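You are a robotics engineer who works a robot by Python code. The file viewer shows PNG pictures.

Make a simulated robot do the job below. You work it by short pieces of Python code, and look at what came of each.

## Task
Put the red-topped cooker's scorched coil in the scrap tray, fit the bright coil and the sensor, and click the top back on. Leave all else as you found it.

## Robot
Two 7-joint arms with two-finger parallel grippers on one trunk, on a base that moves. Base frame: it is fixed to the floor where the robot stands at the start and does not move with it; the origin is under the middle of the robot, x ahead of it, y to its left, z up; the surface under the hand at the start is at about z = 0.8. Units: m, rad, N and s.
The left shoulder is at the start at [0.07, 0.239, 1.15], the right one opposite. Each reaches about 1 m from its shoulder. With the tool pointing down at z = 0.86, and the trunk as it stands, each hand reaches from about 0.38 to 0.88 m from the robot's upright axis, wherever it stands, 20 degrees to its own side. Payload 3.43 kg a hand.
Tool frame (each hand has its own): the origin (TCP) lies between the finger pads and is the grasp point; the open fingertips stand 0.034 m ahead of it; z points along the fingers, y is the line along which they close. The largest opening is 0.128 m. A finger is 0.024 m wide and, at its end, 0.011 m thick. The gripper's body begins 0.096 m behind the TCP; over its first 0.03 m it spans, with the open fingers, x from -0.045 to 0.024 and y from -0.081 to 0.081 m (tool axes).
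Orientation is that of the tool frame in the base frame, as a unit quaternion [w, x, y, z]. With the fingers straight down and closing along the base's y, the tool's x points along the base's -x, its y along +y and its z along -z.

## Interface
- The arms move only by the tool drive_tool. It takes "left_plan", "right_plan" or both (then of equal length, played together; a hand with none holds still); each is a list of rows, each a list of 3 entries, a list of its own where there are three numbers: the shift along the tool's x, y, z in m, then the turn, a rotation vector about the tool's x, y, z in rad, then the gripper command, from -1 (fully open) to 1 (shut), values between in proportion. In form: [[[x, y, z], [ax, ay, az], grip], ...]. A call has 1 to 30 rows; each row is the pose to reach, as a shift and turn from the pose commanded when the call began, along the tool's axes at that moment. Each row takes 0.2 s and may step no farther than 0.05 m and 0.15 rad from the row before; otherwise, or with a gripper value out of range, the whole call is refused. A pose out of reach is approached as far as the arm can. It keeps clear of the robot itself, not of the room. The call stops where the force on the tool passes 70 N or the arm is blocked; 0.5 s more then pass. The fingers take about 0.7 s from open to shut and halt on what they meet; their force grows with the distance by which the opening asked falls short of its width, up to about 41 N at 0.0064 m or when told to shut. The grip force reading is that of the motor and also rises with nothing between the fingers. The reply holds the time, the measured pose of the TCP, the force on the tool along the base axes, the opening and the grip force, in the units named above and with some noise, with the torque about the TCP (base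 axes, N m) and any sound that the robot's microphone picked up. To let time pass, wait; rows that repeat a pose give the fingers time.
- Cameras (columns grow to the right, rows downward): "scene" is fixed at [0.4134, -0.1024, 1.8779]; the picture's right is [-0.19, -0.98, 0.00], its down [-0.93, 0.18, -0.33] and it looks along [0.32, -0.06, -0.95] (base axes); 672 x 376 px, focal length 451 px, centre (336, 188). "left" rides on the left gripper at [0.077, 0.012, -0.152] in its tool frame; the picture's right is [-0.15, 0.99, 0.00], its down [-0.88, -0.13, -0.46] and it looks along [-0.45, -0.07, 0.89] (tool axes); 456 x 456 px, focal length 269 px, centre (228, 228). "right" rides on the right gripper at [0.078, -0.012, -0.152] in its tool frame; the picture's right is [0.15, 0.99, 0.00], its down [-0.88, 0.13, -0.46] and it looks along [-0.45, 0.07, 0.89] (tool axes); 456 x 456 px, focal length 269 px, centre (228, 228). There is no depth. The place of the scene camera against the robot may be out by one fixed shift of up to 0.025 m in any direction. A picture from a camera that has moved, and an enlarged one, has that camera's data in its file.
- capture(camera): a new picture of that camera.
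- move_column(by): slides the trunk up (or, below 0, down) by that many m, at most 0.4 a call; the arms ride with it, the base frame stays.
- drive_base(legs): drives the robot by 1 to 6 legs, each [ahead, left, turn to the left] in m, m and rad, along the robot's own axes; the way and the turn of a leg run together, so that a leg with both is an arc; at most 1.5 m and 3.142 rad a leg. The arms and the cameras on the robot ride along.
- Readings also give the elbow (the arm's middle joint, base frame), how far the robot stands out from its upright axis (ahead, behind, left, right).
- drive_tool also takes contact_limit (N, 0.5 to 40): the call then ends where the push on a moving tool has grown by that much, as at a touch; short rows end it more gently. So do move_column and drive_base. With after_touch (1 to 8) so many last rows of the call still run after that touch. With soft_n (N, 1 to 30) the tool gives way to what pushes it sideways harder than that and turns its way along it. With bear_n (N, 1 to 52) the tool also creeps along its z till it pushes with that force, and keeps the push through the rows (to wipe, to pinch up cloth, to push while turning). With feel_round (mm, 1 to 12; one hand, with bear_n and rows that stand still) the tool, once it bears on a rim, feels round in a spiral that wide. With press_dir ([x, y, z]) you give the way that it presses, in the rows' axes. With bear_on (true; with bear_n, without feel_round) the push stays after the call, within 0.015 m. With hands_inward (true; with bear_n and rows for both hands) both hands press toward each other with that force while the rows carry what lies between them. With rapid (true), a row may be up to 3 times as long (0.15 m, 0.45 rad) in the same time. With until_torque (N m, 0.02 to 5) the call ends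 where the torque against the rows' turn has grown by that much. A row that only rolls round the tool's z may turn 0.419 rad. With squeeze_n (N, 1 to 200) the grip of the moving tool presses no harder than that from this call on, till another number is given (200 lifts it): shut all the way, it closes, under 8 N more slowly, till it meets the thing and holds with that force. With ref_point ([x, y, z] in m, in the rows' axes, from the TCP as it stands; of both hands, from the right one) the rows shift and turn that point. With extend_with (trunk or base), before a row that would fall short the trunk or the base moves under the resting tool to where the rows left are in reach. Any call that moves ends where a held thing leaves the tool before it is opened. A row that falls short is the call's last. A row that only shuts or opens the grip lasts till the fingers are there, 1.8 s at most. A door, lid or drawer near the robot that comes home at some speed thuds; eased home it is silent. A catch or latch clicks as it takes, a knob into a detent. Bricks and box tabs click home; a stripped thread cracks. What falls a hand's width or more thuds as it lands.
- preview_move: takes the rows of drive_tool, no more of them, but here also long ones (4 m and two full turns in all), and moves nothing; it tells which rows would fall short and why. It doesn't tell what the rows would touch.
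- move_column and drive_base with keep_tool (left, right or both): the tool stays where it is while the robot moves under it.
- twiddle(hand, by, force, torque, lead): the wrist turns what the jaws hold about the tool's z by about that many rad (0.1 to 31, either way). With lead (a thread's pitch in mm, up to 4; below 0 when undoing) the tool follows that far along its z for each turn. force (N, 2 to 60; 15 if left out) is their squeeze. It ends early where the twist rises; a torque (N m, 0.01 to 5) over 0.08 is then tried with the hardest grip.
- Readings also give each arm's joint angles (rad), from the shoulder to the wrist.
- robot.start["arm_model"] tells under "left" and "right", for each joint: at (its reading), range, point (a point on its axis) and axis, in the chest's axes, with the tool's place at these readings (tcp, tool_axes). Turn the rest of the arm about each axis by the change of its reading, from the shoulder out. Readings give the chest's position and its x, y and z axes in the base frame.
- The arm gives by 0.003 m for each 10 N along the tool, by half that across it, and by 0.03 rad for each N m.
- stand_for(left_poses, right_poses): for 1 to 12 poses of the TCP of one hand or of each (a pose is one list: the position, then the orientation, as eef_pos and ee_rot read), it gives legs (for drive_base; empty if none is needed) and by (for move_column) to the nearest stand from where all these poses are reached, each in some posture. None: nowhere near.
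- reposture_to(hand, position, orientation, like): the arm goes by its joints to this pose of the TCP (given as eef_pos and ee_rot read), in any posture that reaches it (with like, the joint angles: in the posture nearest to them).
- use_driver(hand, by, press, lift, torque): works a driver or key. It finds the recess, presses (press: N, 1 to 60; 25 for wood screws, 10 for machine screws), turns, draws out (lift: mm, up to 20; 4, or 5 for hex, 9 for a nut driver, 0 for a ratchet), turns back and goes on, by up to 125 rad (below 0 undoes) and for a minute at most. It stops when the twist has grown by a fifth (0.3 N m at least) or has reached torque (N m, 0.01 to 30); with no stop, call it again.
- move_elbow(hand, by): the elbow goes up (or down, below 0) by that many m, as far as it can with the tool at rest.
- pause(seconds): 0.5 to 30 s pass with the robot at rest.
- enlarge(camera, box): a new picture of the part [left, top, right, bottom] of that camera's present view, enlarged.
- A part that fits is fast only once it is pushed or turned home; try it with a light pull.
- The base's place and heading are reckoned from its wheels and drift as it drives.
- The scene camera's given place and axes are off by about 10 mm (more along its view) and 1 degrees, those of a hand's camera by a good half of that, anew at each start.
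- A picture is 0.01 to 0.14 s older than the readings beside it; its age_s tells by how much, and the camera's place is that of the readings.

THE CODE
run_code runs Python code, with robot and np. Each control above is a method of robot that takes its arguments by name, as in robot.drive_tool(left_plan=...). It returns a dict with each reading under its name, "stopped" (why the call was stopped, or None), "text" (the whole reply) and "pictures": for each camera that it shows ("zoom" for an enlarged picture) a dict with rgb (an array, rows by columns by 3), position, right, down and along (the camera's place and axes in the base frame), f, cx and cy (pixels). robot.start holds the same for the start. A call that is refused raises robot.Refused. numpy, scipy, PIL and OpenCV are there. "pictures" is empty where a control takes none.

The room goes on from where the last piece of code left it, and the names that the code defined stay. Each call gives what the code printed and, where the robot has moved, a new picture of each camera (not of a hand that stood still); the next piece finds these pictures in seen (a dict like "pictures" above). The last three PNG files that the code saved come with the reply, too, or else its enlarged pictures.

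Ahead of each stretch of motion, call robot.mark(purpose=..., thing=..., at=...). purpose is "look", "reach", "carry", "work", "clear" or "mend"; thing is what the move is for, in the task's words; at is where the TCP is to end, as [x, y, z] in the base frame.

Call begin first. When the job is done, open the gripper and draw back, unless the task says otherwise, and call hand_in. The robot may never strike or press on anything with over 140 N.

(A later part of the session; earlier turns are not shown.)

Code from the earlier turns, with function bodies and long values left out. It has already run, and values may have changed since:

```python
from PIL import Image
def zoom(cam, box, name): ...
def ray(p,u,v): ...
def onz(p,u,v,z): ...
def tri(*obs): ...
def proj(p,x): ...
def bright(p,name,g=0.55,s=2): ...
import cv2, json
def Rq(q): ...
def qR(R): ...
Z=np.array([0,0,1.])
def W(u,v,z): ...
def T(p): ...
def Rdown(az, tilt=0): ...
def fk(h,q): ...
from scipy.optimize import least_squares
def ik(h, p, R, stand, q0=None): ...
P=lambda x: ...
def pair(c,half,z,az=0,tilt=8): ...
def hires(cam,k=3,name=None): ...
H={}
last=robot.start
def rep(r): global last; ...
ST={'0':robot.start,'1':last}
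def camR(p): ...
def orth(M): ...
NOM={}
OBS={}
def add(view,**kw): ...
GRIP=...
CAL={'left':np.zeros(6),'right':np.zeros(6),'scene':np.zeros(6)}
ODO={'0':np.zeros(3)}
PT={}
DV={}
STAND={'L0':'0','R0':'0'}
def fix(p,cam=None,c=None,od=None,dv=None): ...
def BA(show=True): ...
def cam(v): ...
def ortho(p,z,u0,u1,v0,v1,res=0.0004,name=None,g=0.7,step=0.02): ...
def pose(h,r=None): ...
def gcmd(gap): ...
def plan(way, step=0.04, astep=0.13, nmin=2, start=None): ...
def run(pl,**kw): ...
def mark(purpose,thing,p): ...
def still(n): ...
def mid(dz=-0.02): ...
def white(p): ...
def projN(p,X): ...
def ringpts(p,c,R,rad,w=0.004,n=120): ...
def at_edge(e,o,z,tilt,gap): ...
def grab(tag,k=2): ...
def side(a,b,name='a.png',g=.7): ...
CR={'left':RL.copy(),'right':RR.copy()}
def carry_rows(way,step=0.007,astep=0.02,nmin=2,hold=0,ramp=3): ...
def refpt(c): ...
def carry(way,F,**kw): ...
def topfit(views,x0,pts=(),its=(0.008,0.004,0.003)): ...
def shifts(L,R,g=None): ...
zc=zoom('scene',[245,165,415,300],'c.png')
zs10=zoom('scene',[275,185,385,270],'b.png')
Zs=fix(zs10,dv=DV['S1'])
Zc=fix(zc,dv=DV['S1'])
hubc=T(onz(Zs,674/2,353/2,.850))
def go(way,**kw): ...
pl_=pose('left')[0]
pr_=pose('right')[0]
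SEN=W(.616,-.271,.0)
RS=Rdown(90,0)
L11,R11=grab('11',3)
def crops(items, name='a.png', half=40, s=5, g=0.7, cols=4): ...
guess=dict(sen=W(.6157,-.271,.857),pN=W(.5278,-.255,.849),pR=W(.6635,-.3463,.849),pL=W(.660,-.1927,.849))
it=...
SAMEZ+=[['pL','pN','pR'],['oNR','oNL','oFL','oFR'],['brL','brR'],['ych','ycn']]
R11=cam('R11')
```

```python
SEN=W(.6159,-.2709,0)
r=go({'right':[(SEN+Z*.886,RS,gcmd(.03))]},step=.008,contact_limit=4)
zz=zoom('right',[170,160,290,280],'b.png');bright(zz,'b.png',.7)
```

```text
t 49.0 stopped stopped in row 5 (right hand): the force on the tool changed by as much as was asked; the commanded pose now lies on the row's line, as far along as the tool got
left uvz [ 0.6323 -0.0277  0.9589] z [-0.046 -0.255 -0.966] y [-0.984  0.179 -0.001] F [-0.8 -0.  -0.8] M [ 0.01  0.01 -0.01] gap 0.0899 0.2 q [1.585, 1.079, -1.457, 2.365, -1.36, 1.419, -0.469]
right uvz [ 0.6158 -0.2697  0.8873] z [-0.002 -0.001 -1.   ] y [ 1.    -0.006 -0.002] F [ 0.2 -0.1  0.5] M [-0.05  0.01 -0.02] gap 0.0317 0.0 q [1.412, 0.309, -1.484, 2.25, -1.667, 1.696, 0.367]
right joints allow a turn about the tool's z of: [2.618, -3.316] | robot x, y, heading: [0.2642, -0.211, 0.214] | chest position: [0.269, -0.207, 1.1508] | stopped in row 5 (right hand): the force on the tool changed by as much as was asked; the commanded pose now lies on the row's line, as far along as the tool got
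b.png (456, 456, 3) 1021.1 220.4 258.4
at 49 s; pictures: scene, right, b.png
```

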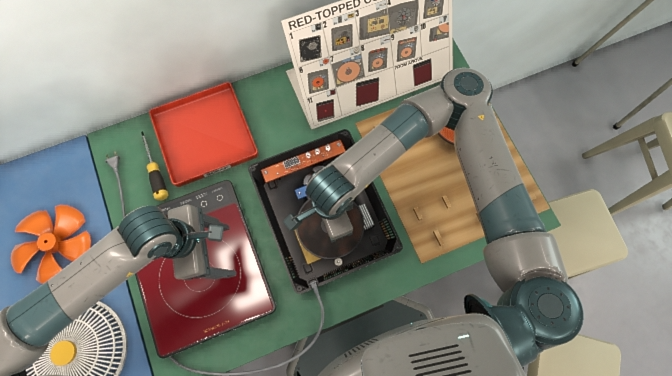

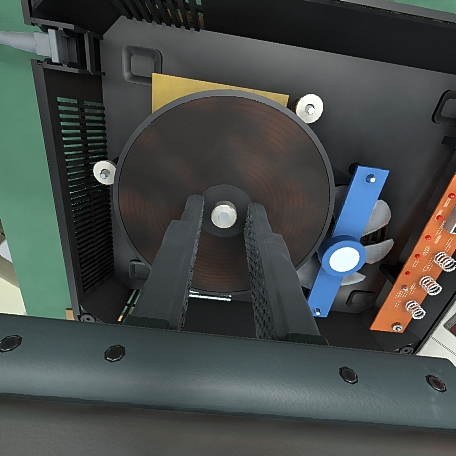

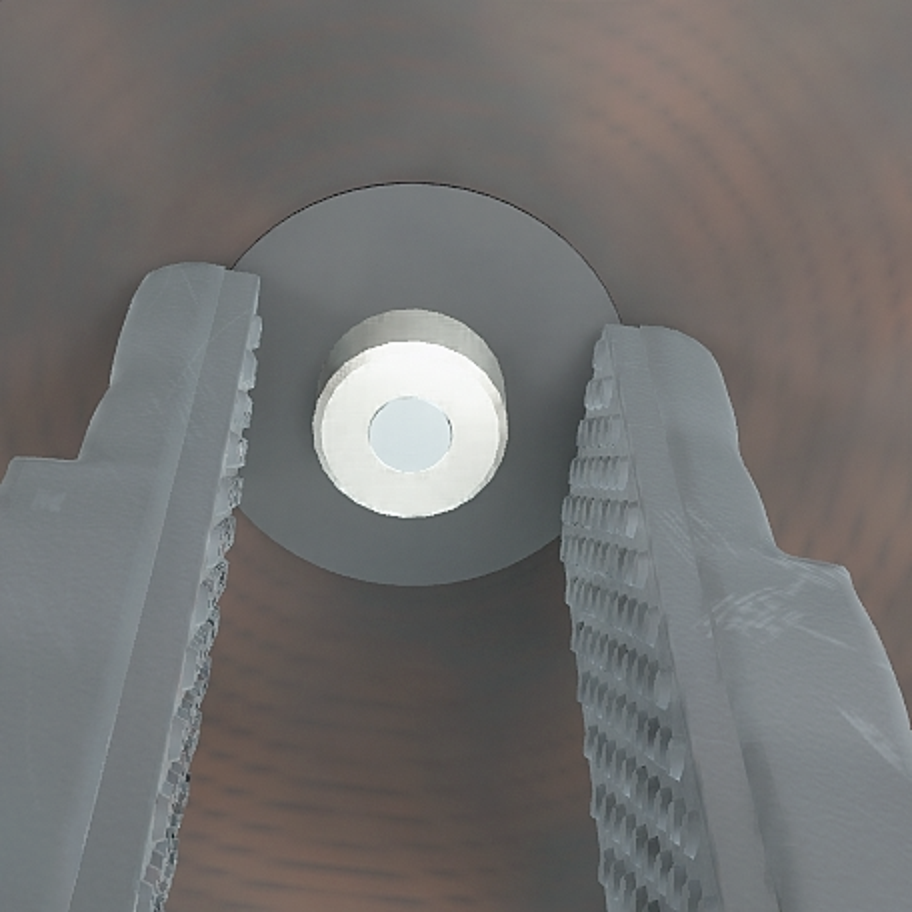

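```python
CR['right']=RS
r=run(shifts(None,[Z*.0004],g=1),squeeze_n=20);ST['sengrip']=r
mark('work','sensor',SEN+Z*.897)
r=run(shifts(None,[Z*k for k in(.001,.003,.005,.0075,.01)]))
zz=zoom('right',[80,70,350,340],'b.png');bright(zz,'b.png',.7)
```

```text
t 50.2 stopped None
left uvz [ 0.6323 -0.0279  0.959 ] z [-0.046 -0.255 -0.966] y [-0.984  0.179 -0.001] F [-0.3  0.3  0. ] M [ 0.02 -0.04  0.  ] gap 0.0899 0.1 q [1.585, 1.079, -1.457, 2.365, -1.36, 1.419, -0.469]
right uvz [ 0.6178 -0.2701  0.8886] z [ 0.     0.003 -1.   ] y [ 1.    -0.003  0.   ] F [-0.4 -0.4  0.2] M [ 0.01 -0.01 -0.03] gap 0.0177 18.7 q [1.412, 0.311, -1.484, 2.25, -1.67, 1.695, 0.365]
right joints allow a turn about the tool's z of: [2.618, -3.316] | robot x, y, heading: [0.2642, -0.211, 0.214] | chest position: [0.269, -0.2071, 1.1508]
t 51.7 stopped None
left uvz [ 0.6322 -0.0279  0.959 ] z [-0.046 -0.255 -0.966] y [-0.984  0.179 -0.001] F [-0.1 -0.3 -0.3] M [ 0.01 -0.02  0.  ] gap 0.0899 0.0 q [1.585, 1.079, -1.457, 2.365, -1.36, 1.419, -0.469]
right uvz [ 0.6163 -0.2713  0.8972] z [ 0.     0.003 -1.   ] y [ 1.    -0.003  0.   ] F [0.2 0.1 0.8] M [-0.03 -0.03  0.02] gap 0.0177 18.2 q [1.426, 0.309, -1.468, 2.255, -1.646, 1.702, 0.372]
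right joints allow a turn about the tool's z of: [2.618, -3.316] | robot x, y, heading: [0.2642, -0.211, 0.214] | chest position: [0.269, -0.2071, 1.1508]
b.png (456, 456, 3) 453.8 250.0 266.8
at 52 s; pictures: scene, right, b.png
```

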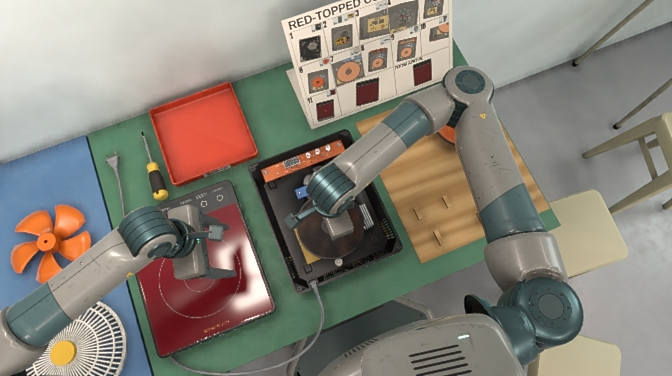

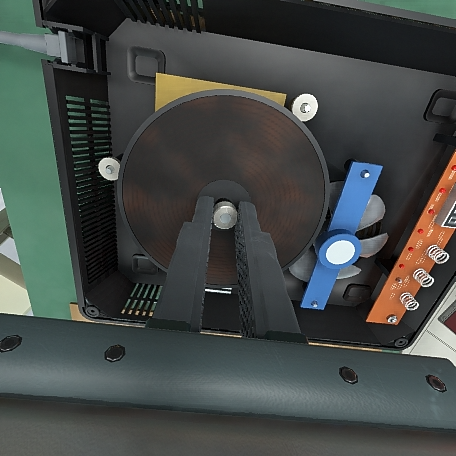

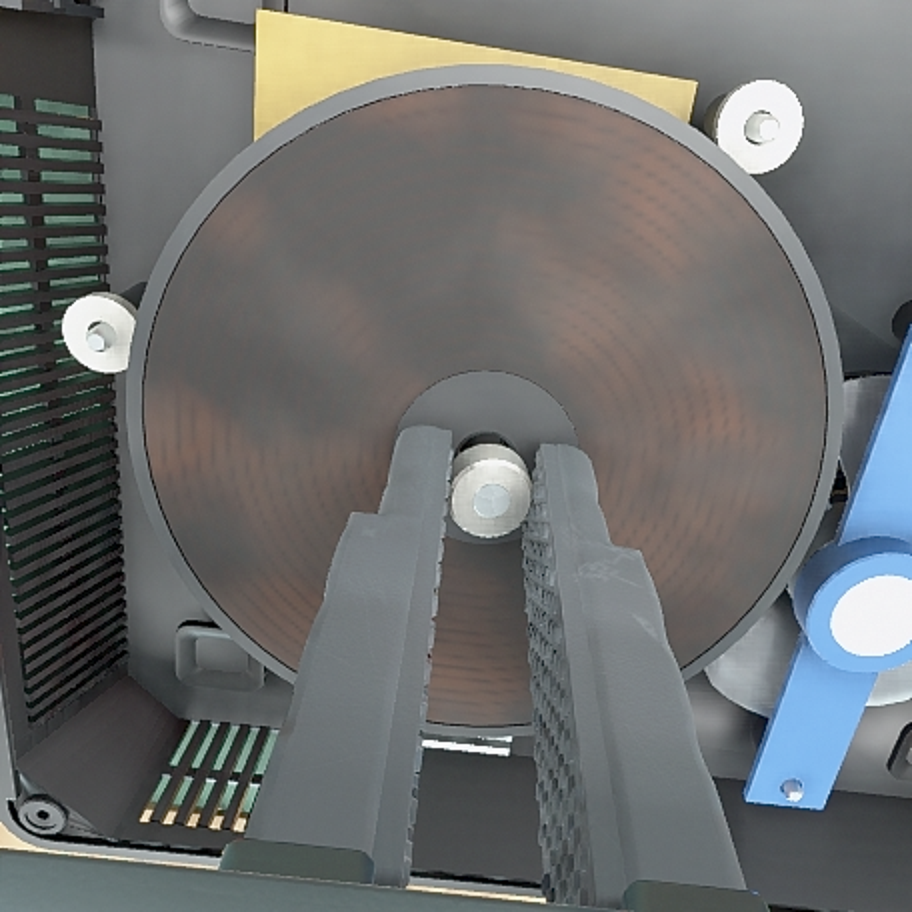

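```python
HOLD=PT['hold'].copy();HOLD[2]=0
mark('carry','sensor',HOLD+Z*.85)
r=go({'right':[(SEN+Z*.92,None,1),(SEN+W(0,-.05,.94),None,1),(HOLD+W(0,.2,.935),None,1),(HOLD+W(0,.02,.9),None,1),(HOLD+Z*.876,RS,1)]},step=.035,check=True)
ST['12']=r;H['R12']=hires('right',3)
Image.fromarray((255*(H['R12']['rgb'][:1050]/255.)**.7).astype(np.uint8)).save('e.png')
zz=zoom('right',[186,160,262,236],'b.png');bright(zz,'b.png',.7);zz['cam']='right'
```

```text
19 every row is in reach
t 56.8 stopped None
left uvz [ 0.6326 -0.0306  0.9596] z [-0.046 -0.255 -0.966] y [-0.984  0.179 -0.001] F [-0.1 -0.9 -0.5] M [ 0.01 -0.03 -0.01] gap 0.0899 0.0 q [1.583, 1.079, -1.457, 2.361, -1.361, 1.419, -0.473]
right uvz [ 0.6039 -0.694   0.876 ] z [ 0.007  0.001 -1.   ] y [ 1.    -0.003  0.007] F [-0.4 -0.3  0.3] M [0.   0.06 0.  ] gap 0.0177 18.2 q [1.21, 1.496, -1.319, 2.334, -1.67, 1.506, -0.724]
right joints allow a turn about the tool's z of: [3.665, -2.269] | robot x, y, heading: [0.2642, -0.211, 0.214] | chest position: [0.2672, -0.209, 1.1508]
b.png (456, 456, 3) 1612.3 252.0 408.0
at 57 s; pictures: scene, right, e.png, b.png
```

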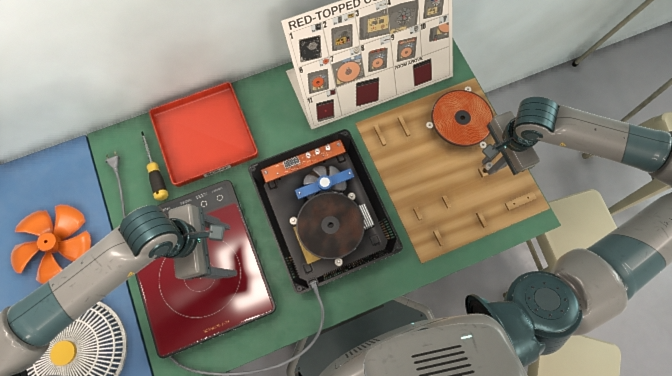

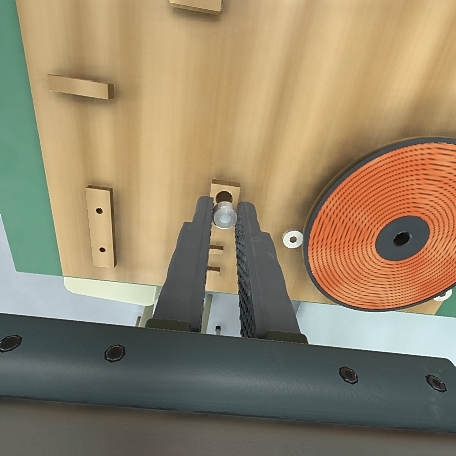

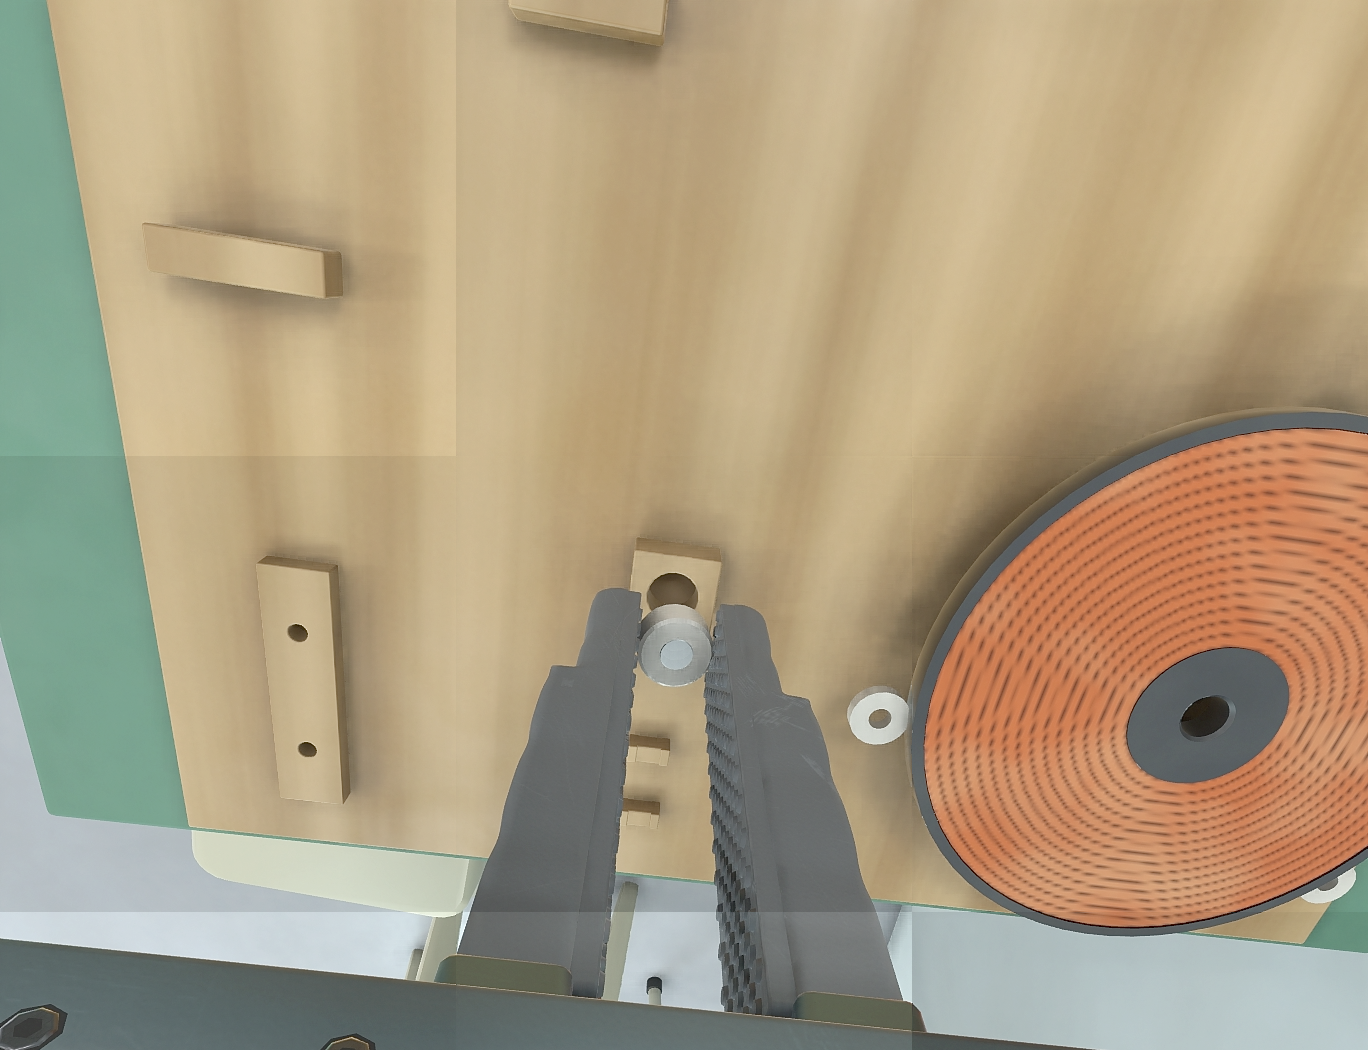

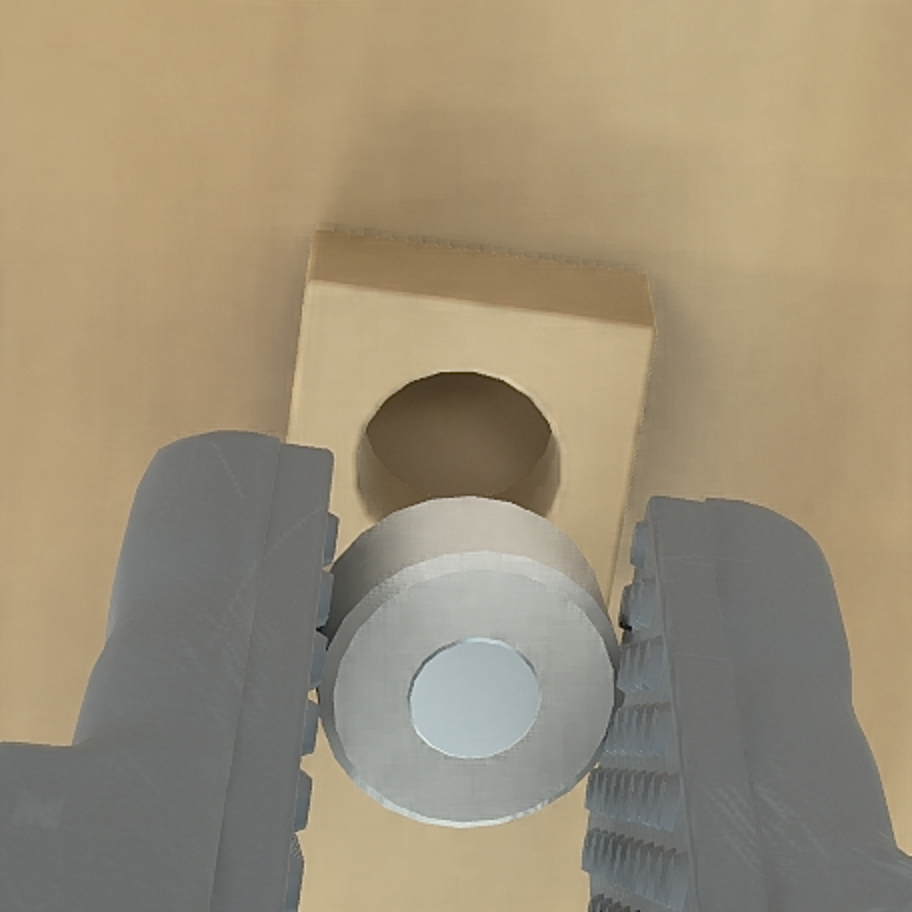

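```python
import inspect
HG=[.0649]
def BA(show=True):
    names=sorted({k for v,k in OBS if sum(1 for a,b in OBS if b==k)>1});views=sorted({v for v,k in OBS});ods=sorted(ODO)
    X0=[PT[n] if n in PT else tri(*[(fix(H[v]),*OBS[(v,k)]) for v,k in OBS if k==n])[0] for n in names]
    x0=np.r_[CAL['left'],CAL['right'],CAL['scene'],.023,.029,.053,-.1,.0113,.034,np.concatenate([ODO[o] for o in ods]),np.zeros(6*len(views)),np.ravel(X0)]
    def un(x):
        C=dict(left=x[:6],right=x[6:12],scene=x[12:18]);g=x[18:24];i=24
        O={o:x[i+3*j:i+3*j+3] for j,o in enumerate(ods)};i+=3*len(ods)
        D={v:x[i+6*j:i+6*j+6] for j,v in enumerate(views)};i+=6*len(views)
        return C,g,O,D,dict(zip(names,x[i:].reshape(-1,3)))
    def f(x,rp=False):
        C,g,O,D,X=un(x);res=[];cams={v:fix(H[v],c=C[H[v]['cam']],od=O.get(STAND.get(v)),dv=D[v]) for v in views}
        for (v,k),uv in OBS.items():
            if k in X:
                e=proj(cams[v],X[k])-uv;res+=list(e/0.9)
                if rp and np.hypot(*e)>2.5: print('  res',v,k,e.round(1))
        for h in('left','right'):
            t,R=NOM[h];c=fix(dict(position=t,right=R[:,0],down=R[:,1],along=R[:,2],f=806.1,cx=684,cy=684),h,C[h]);y=HG[0]
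            ps=[(g[0],-g[2],g[3]),(g[0],-g[1],g[3]),(g[0],g[1],g[3]),(g[0],g[2],g[3]),(g[4],-y,g[5]),(-g[4],-y,g[5]),(g[4],y,g[5]),(-g[4],y,g[5])]
            e=np.array([proj(c,p)-uv for p,uv in zip(ps,GRIP[h]['s']+GRIP[h]['f'])]);res+=list(e.ravel()/1.0)
            if rp: print(h,'grip rms',e.std().round(2))
            res+=list(C[h]/np.r_[[.005]*3,[.01]*3])
        res+=list(C['scene']/np.r_[[.02]*3,[.017]*3]);res.append((g[5]-.034)/.0004)
        for o in O.values(): res+=list(o/[.005,.005,.008])
        for v,d in D.items(): res+=list(d/np.r_[[.0007]*3,[.002]*3]*(.01 if v[0]=='S' else 1))
        for grp in SAMEZ:
            zs_=np.array([X[k][2] for k in grp if k in X])
            if len(zs_): res+=list((zs_-zs_.mean())/.0003)
        return np.array(res)
    s=least_squares(f,x0,x_scale=0.01,loss='soft_l1',f_scale=2);C,g,O,D,X=un(s.x);f(s.x,True)
    CAL.update(C);ODO.update(O);PT.update(X);DV.update(D)
    print('cost',s.cost,len(s.fun),len(s.x));print(CAL,g,O)
    for n in (names if show is True else show): print(n,T(X[n]))
def tohi(p,q,u,v): return (q['cx']+q['f']*(u-p['cx'])/p['f'],q['cy']+q['f']*(v-p['cy'])/p['f'])
add('R12',hold=tohi(zz,H['R12'],458.5/2,464/2),e1=(880,718.5),hub=(1208,717.5),e3=(1327,882),hc1=tohi(zz,H['R12'],308/2,280/2),hc2=tohi(zz,H['R12'],657/2,328/2))
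add('R1',hc1=(287,205),hc2=(293,274));add('S1',e3=(936.4,178.4))
SAMEZ[4]=['e1','e2','e3'];SAMEZ.append(['hold','hc1','hc2'])
BA(show=['cross','hub','e1','e2','e3','hold','r1','sen','ohub','pL','pN','pR','oNR','bFL'])
C0=PT['cross'].copy()
q=fix(zz,dv=DV['R12']);zs_=pose('right')[0][2]-(.888-PT['sen'][2])
s_=onz(q,475/2,698/2,zs_);h_=onz(q,458.5/2,464/2,PT['hold'][2]);print(T(s_),T(h_),T(h_-s_))
```

```text
left grip rms 0.33
right grip rms 0.87
cost 43.04180546391025 417 234
{'left': array([-0.0022,  0.0038, -0.0037, -0.0031,  0.004 ,  0.0038]), 'right': array([ 0.0017, -0.0059,  0.001 , -0.0088,  0.0069, -0.0001]), 'scene': array([ 0.    , -0.0012, -0.0014, -0.0002,  0.    , -0.    ])} [ 0.0233  0.0291  0.0531 -0.1053  0.0115  0.0339] {'0': array([ 0.0042,  0.0009, -0.0043])}
cross [ 0.6327 -0.272   0.8694]
hub [ 0.7511 -0.6992  0.8364]
e1 [ 0.6654 -0.7162  0.8283]
e2 [ 0.7683 -0.6131  0.8283]
e3 [ 0.823  -0.755   0.8283]
hold [ 0.603  -0.6928  0.816 ]
r1 [ 0.751  -0.0342  0.8352]
sen [ 0.6158 -0.2704  0.8619]
ohub [ 0.6158 -0.2702  0.8516]
pL [ 0.6605 -0.1935  0.853 ]
pN [ 0.528  -0.2552  0.8531]
pR [ 0.6633 -0.3458  0.8531]
oNR [ 0.5057 -0.3955  0.8554]
bFL [ 0.8565 -0.4419  0.804 ]
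[ 0.6043 -0.6944  0.8499] [ 0.603  -0.6927  0.816 ] [-0.0013  0.0017 -0.0338]
at 57 s; pictures: none, as the robot has not moved
```

```python
d=h_-s_;d[2]=0
r=run(shifts(None,[d*.6-Z*.004,d-Z*.009,d-Z*.013,d-Z*.017,d-Z*.020,d-Z*.022,d-Z*.0235,d-Z*.025,d-Z*.026]),contact_limit=3)
zz=zoom('right',[186,160,262,236],'b.png');bright(zz,'b.png',.7);zz['cam']='right'
```

```text
t 58.7 stopped stopped in row 7 (right hand): the force on the tool changed by as much as was asked; the commanded pose now lies on the row's line, as far along as the tool got
left uvz [ 0.6326 -0.0305  0.9595] z [-0.046 -0.255 -0.966] y [-0.984  0.179 -0.001] F [-0.5  0.1 -0.2] M [-0.03 -0.01 -0.01] gap 0.0899 0.1 q [1.583, 1.079, -1.457, 2.361, -1.361, 1.419, -0.473]
right uvz [ 0.6005 -0.6907  0.8565] z [ 0.007  0.001 -1.   ] y [ 1.    -0.003  0.007] F [-0.1 -0.7  0.3] M [-0.02  0.02  0.01] gap 0.0177 18.6 q [1.173, 1.489, -1.34, 2.339, -1.716, 1.468, -0.709]
right joints allow a turn about the tool's z of: [3.665, -2.269] | robot x, y, heading: [0.2643, -0.211, 0.214] | chest position: [0.2673, -0.209, 1.1507] | stopped in row 7 (right hand): the force on the tool changed by as much as was asked; the commanded pose now lies on the row's line, as far along as the tool got
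b.png (456, 456, 3) 1612.3 252.0 408.0
at 59 s; pictures: scene, right, b.png
```

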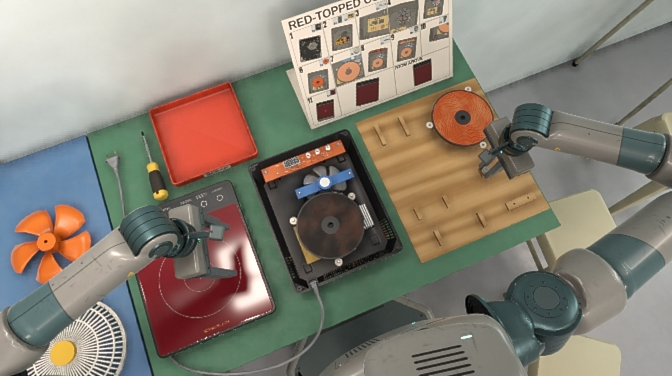

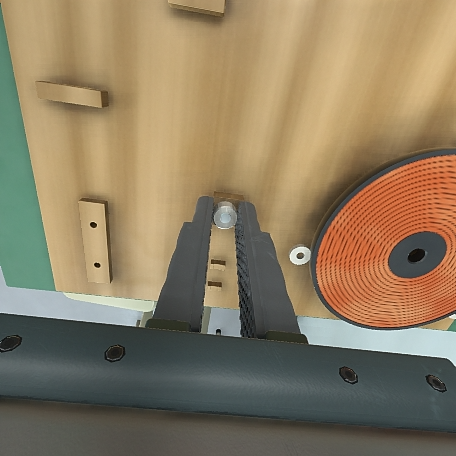

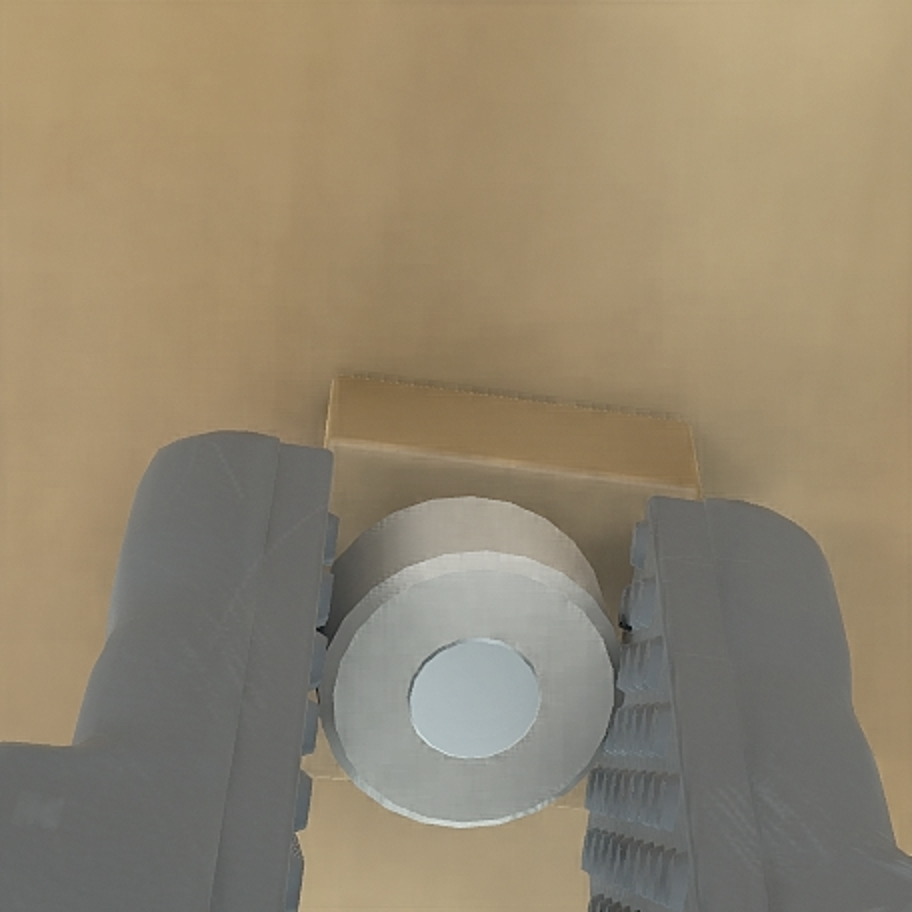

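```python
q=fix(zz,dv=DV['R12']);zs_=pose('right')[0][2]-(.888-PT['sen'][2])
s_=onz(q,475/2,698/2,zs_)
for z in(.814,.816,.818,.82):
    a=onz(q,324/2,441/2,z);b=onz(q,699/2,490/2,z);w=np.linalg.norm(a-b)
    h_=(a+b)/2+PT['hold']-(PT['hc1']+PT['hc2'])/2
    print(z,w,np.linalg.norm(PT['hc1']-PT['hc2']),T(s_),T(h_),T(h_-s_))
print(T(PT['hold']-(PT['hc1']+PT['hc2'])/2))
def fkw(h,r=None):
    r=r or last;A=np.array(r['chest axes']).T;p,R,_=fk(h,r[h+'_joint angles']);return np.array(r['chest position'])+A@p,A@R
print(T(fkw('right',ST['12'])[0]),T(fkw('right')[0]))
```

```text
0.814 0.0241728168999615 0.023926843173252884 [ 0.6016 -0.6918  0.8304] [ 0.6026 -0.6947  0.814 ] [ 0.001  -0.0029 -0.0164]
0.816 0.023922014311989263 0.023926843173252884 [ 0.6016 -0.6918  0.8304] [ 0.6024 -0.6939  0.816 ] [ 0.0009 -0.0021 -0.0144]
0.818 0.02367121172401726 0.023926843173252884 [ 0.6016 -0.6918  0.8304] [ 0.6023 -0.6931  0.818 ] [ 0.0007 -0.0013 -0.0124]
0.82 0.023420409136045258 0.023926843173252884 [ 0.6016 -0.6918  0.8304] [ 0.6022 -0.6924  0.82  ] [ 0.0006 -0.0006 -0.0104]
[-0.0002 -0.0117  0.    ]
[ 0.5995 -0.6933  0.8778] [ 0.5976 -0.6899  0.8597]
at 59 s; pictures: none, as the robot has not moved
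```

```python
d=W(.0008,-.0018,0)
r=run(shifts(None,[d*.6+Z*.0005,d+Z*.0005,d-Z*.001,d-Z*.0025,d-Z*.004,d-Z*.0055,d-Z*.0065]),contact_limit=3)
zz=zoom('right',[186,160,262,236],'b.png');bright(zz,'b.png',.7);zz['cam']='right'
```

```text
t 60.4 stopped stopped in row 6 (right hand): the force on the tool changed by as much as was asked; the commanded pose now lies on the row's line, as far along as the tool got
left uvz [ 0.6327 -0.0305  0.9595] z [-0.046 -0.255 -0.966] y [-0.984  0.179 -0.001] F [0.5 1.1 0.3] M [-0.01 -0.02  0.01] gap 0.0899 0.0 q [1.583, 1.079, -1.457, 2.361, -1.361, 1.419, -0.473]
right uvz [ 0.6024 -0.6927  0.8559] z [ 0.007  0.001 -1.   ] y [ 1.    -0.003  0.007] F [-0.4  0.3  0.3] M [ 0.02  0.02 -0.02] gap 0.0177 17.9 q [1.168, 1.492, -1.339, 2.334, -1.716, 1.464, -0.716]
right joints allow a turn about the tool's z of: [3.665, -2.269] | robot x, y, heading: [0.2642, -0.211, 0.214] | chest position: [0.2673, -0.209, 1.1507] | stopped in row 6 (right hand): the force on the tool changed by as much as was asked; the commanded pose now lies on the row's line, as far along as the tool got
b.png (456, 456, 3) 1612.3 252.0 408.0
at 60 s; pictures: scene, b.png
```

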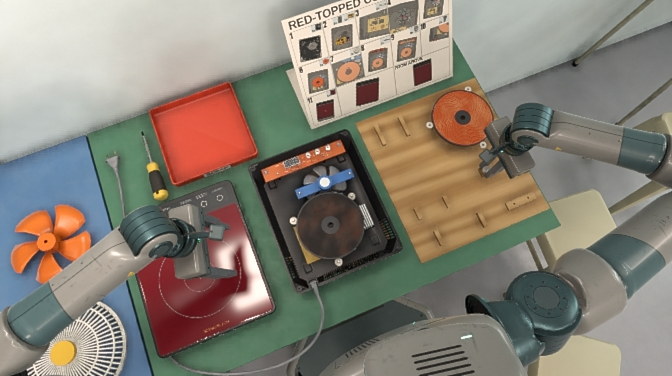

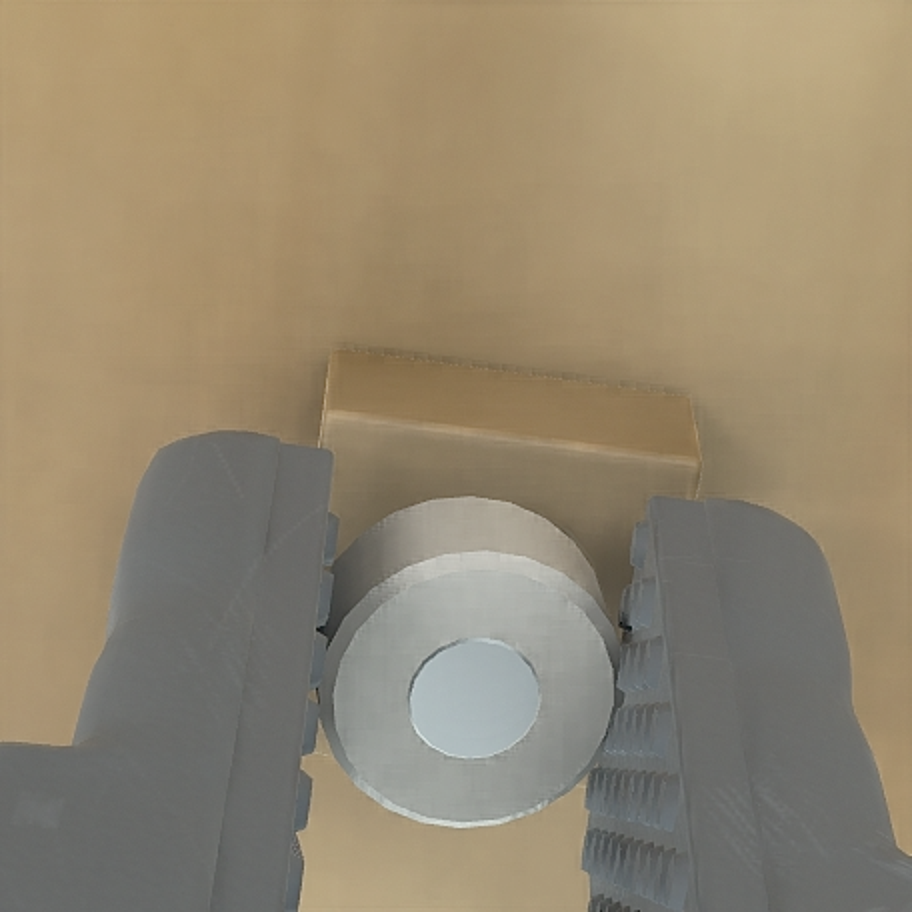

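```python
for k in('11','sengrip','12'): print(k,T(fkw('right',ST[k])[0]),T(pose('right',ST[k])[0]))
print(T(fkw('right')[0]),T(pose('right')[0]))
def tcp_of(p,h):
    t,Rn=NOM[h];R=camR(p)@Rn.T;return np.array(p['position'])-R@t
print('from pics',T(tcp_of(zz,'right')),T(tcp_of(H['R12'],'right')),T(tcp_of(H['R11'],'right')))
q=fix(zz,dv=DV['R12']);zs_=tcp_of(zz,'right')[2]-(.888-PT['sen'][2])
s_=onz(q,475/2,698/2,zs_)
for z in(.814,.816,.818,.82):
    a=onz(q,322/2,413/2,z);b=onz(q,701/2,463/2,z);w=np.linalg.norm(a-b)
    h_=(a+b)/2+PT['hold']-(PT['hc1']+PT['hc2'])/2
    print(z,w,T(s_),T(h_),T(h_-s_))
z2=zoom('scene',[440,140,552,203],'c.png');z2['cam']='scene';z2=fix(z2,dv=DV['S1'])
crops([(z2,proj(z2,PT['hold']),'hold')],'c.png',half=70,s=6)
```

```text
11 [ 0.6126 -0.2693  0.9168] [ 0.6149 -0.2701  0.9142]
sengrip [ 0.6145 -0.2702  0.8906] [ 0.6178 -0.2701  0.8886]
12 [ 0.5995 -0.6933  0.8778] [ 0.6039 -0.694   0.876 ]
[ 0.5976 -0.6918  0.8585] [ 0.6024 -0.6927  0.8559]
from pics [ 0.6025 -0.6921  0.8567] [ 0.6037 -0.6944  0.8768] [ 0.6153 -0.2715  0.9149]
0.814 0.024117550031651294 [ 0.603  -0.6917  0.8306] [ 0.6038 -0.693   0.814 ] [ 0.0008 -0.0013 -0.0166]
0.816 0.023864960439177404 [ 0.603  -0.6917  0.8306] [ 0.6036 -0.6923  0.816 ] [ 0.0006 -0.0006 -0.0146]
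0.818 0.023612370846703517 [ 0.603  -0.6917  0.8306] [ 0.6035 -0.6915  0.818 ] [ 0.0005  0.0002 -0.0126]
0.82 0.023359781254229675 [ 0.603  -0.6917  0.8306] [ 0.6034 -0.6908  0.82  ] [ 0.0004  0.001  -0.0106]
c.png (376, 672, 3) 2692.9 -618.9 286.5
at 60 s; pictures: c.png
```

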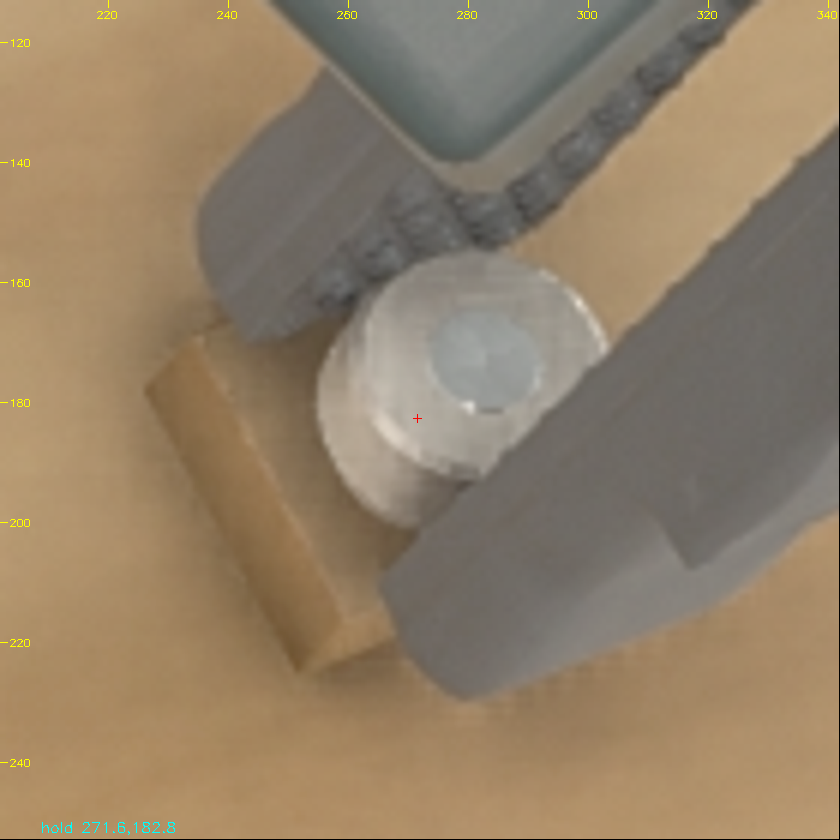

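```python
z2=zoom('scene',[300,25,412,88],'c.png')
crops([(z2,((357-300)*6,(50.5-25)*6),'icon'),(z2,((348-300)*6,(70-25)*6),'step7')],'c.png',half=35,s=8,g=1)
R12=cam('R12')
crops([(R12,(1208,717.5),'hub'),(R12,OBS[('R12','hold')],'hold')],'d.png',half=45,s=7)
ortho(R12,PT['hub'][2],.725,.777,-.725,-.673,res=.0001,name='e.png',step=.005);
```

```text
c.png (376, 672, 3) 2692.9 216.6 972.8
at 60 s; pictures: c.png, d.png, e.png
```

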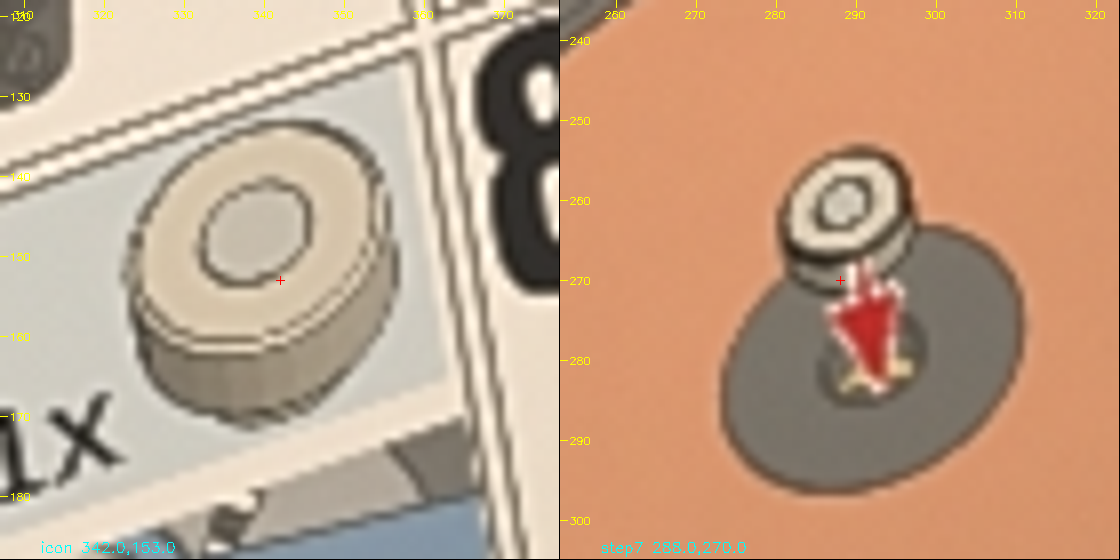

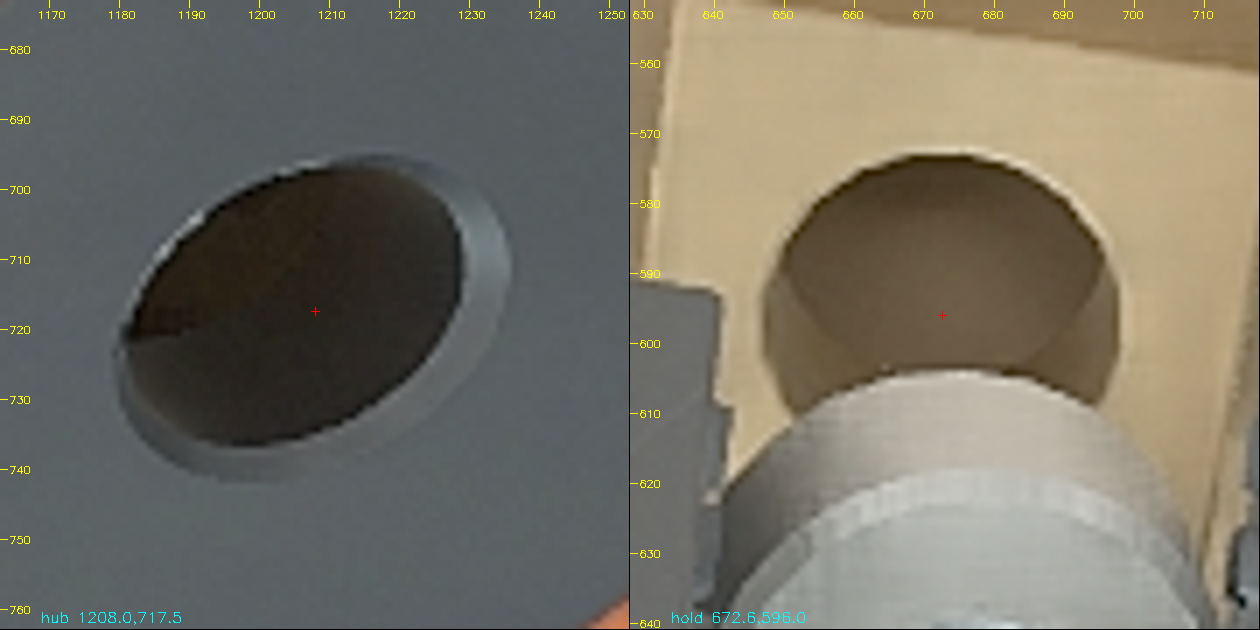

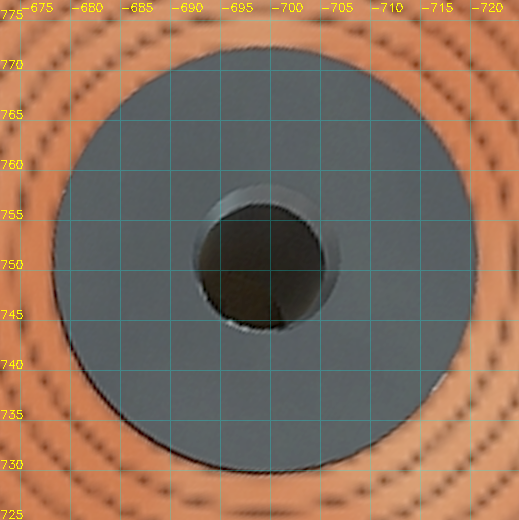

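```python
mark('clear','sensor',pose('right')[0]+Z*.06)
ST['senput']=last
r=run(shifts(None,[Z*0],g=gcmd(.032)))
zz=zoom('right',[186,160,262,236],'b.png');bright(zz,'b.png',.7);zz['cam']='right'
```

```text
t 61.0 stopped None
left uvz [ 0.6326 -0.0306  0.9597] z [-0.046 -0.255 -0.966] y [-0.984  0.179 -0.001] F [-0.2 -0.2 -0.3] M [0.04 0.03 0.  ] gap 0.0899 0.0 q [1.583, 1.079, -1.457, 2.361, -1.361, 1.419, -0.473]
right uvz [ 0.6022 -0.6927  0.8559] z [ 0.004  0.001 -1.   ] y [ 1.    -0.003  0.004] F [-0.3 -0.4 -0.9] M [0.02 0.03 0.01] gap 0.0316 0.0 q [1.168, 1.492, -1.339, 2.334, -1.716, 1.464, -0.717]
left_mean force: [0.0, -0.07, 0.51] | right_mean force: [0.2, -0.12, 0.07] | right joints allow a turn about the tool's z of: [3.665, -2.269] | robot x, y, heading: [0.2642, -0.211, 0.214] | chest position: [0.2672, -0.209, 1.1508]
b.png (456, 456, 3) 1612.3 252.0 408.0
at 61 s; pictures: scene, right, b.png
```

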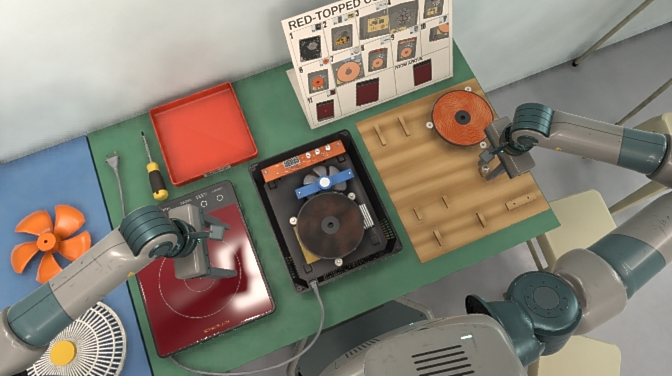

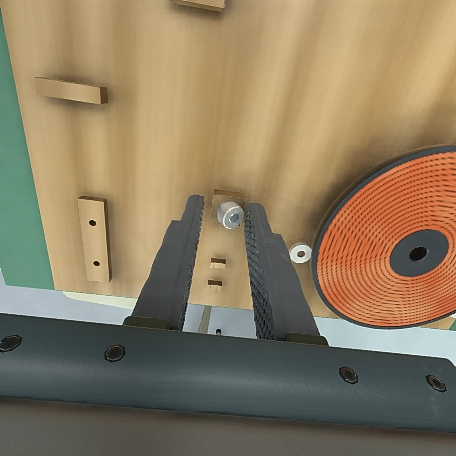

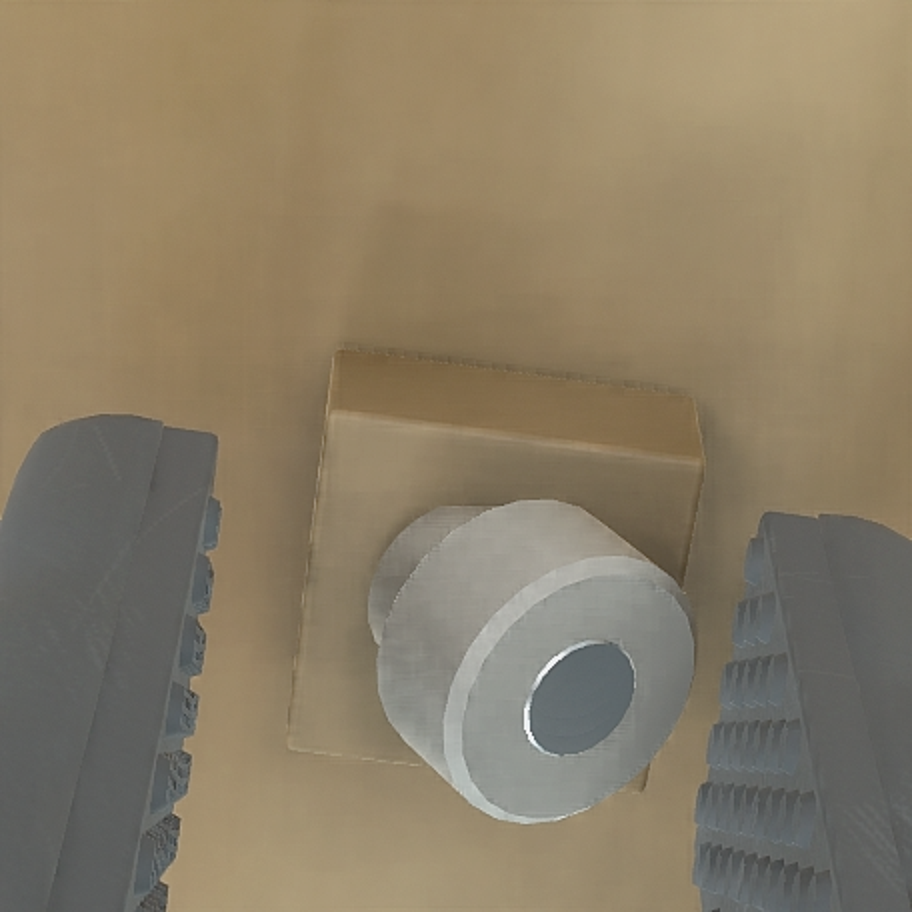

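```python
zz=zoom('right',[186,160,262,236],'a.png');bright(zz,'a.png',.7,1)
mark('mend','sensor',pose('right')[0]+W(.012,0,-.002))
r=run(shifts(None,[W(a,-.001,-b) for a,b in((.003,.001),(.006,.002),(.009,.002),(.0102,.002),(.011,.002),(.0116,.002),(.0122,.002))]),contact_limit=2.5)
zz=zoom('right',[176,160,252,236],'b.png');bright(zz,'b.png',.7);zz['cam']='right'
```

```text
a.png (456, 456, 3) 1612.3 252.0 408.0
t 62.6 stopped None
left uvz [ 0.6325 -0.0305  0.9597] z [-0.046 -0.255 -0.966] y [-0.984  0.179 -0.001] F [ 0.4  0.  -0.7] M [-0.02  0.01  0.  ] gap 0.0899 0.0 q [1.583, 1.079, -1.457, 2.361, -1.361, 1.419, -0.473]
right uvz [ 0.6126 -0.6957  0.8546] z [ 0.004  0.001 -1.   ] y [ 1.    -0.003  0.004] F [-0.7  0.1  0.2] M [0.   0.07 0.  ] gap 0.0318 0.3 q [1.168, 1.468, -1.335, 2.295, -1.714, 1.47, -0.733]
right joints allow a turn about the tool's z of: [3.665, -2.269] | robot x, y, heading: [0.2642, -0.211, 0.214] | chest position: [0.2671, -0.209, 1.1508]
b.png (456, 456, 3) 1612.3 312.0 408.0
at 63 s; pictures: scene, right, a.png, b.png
```

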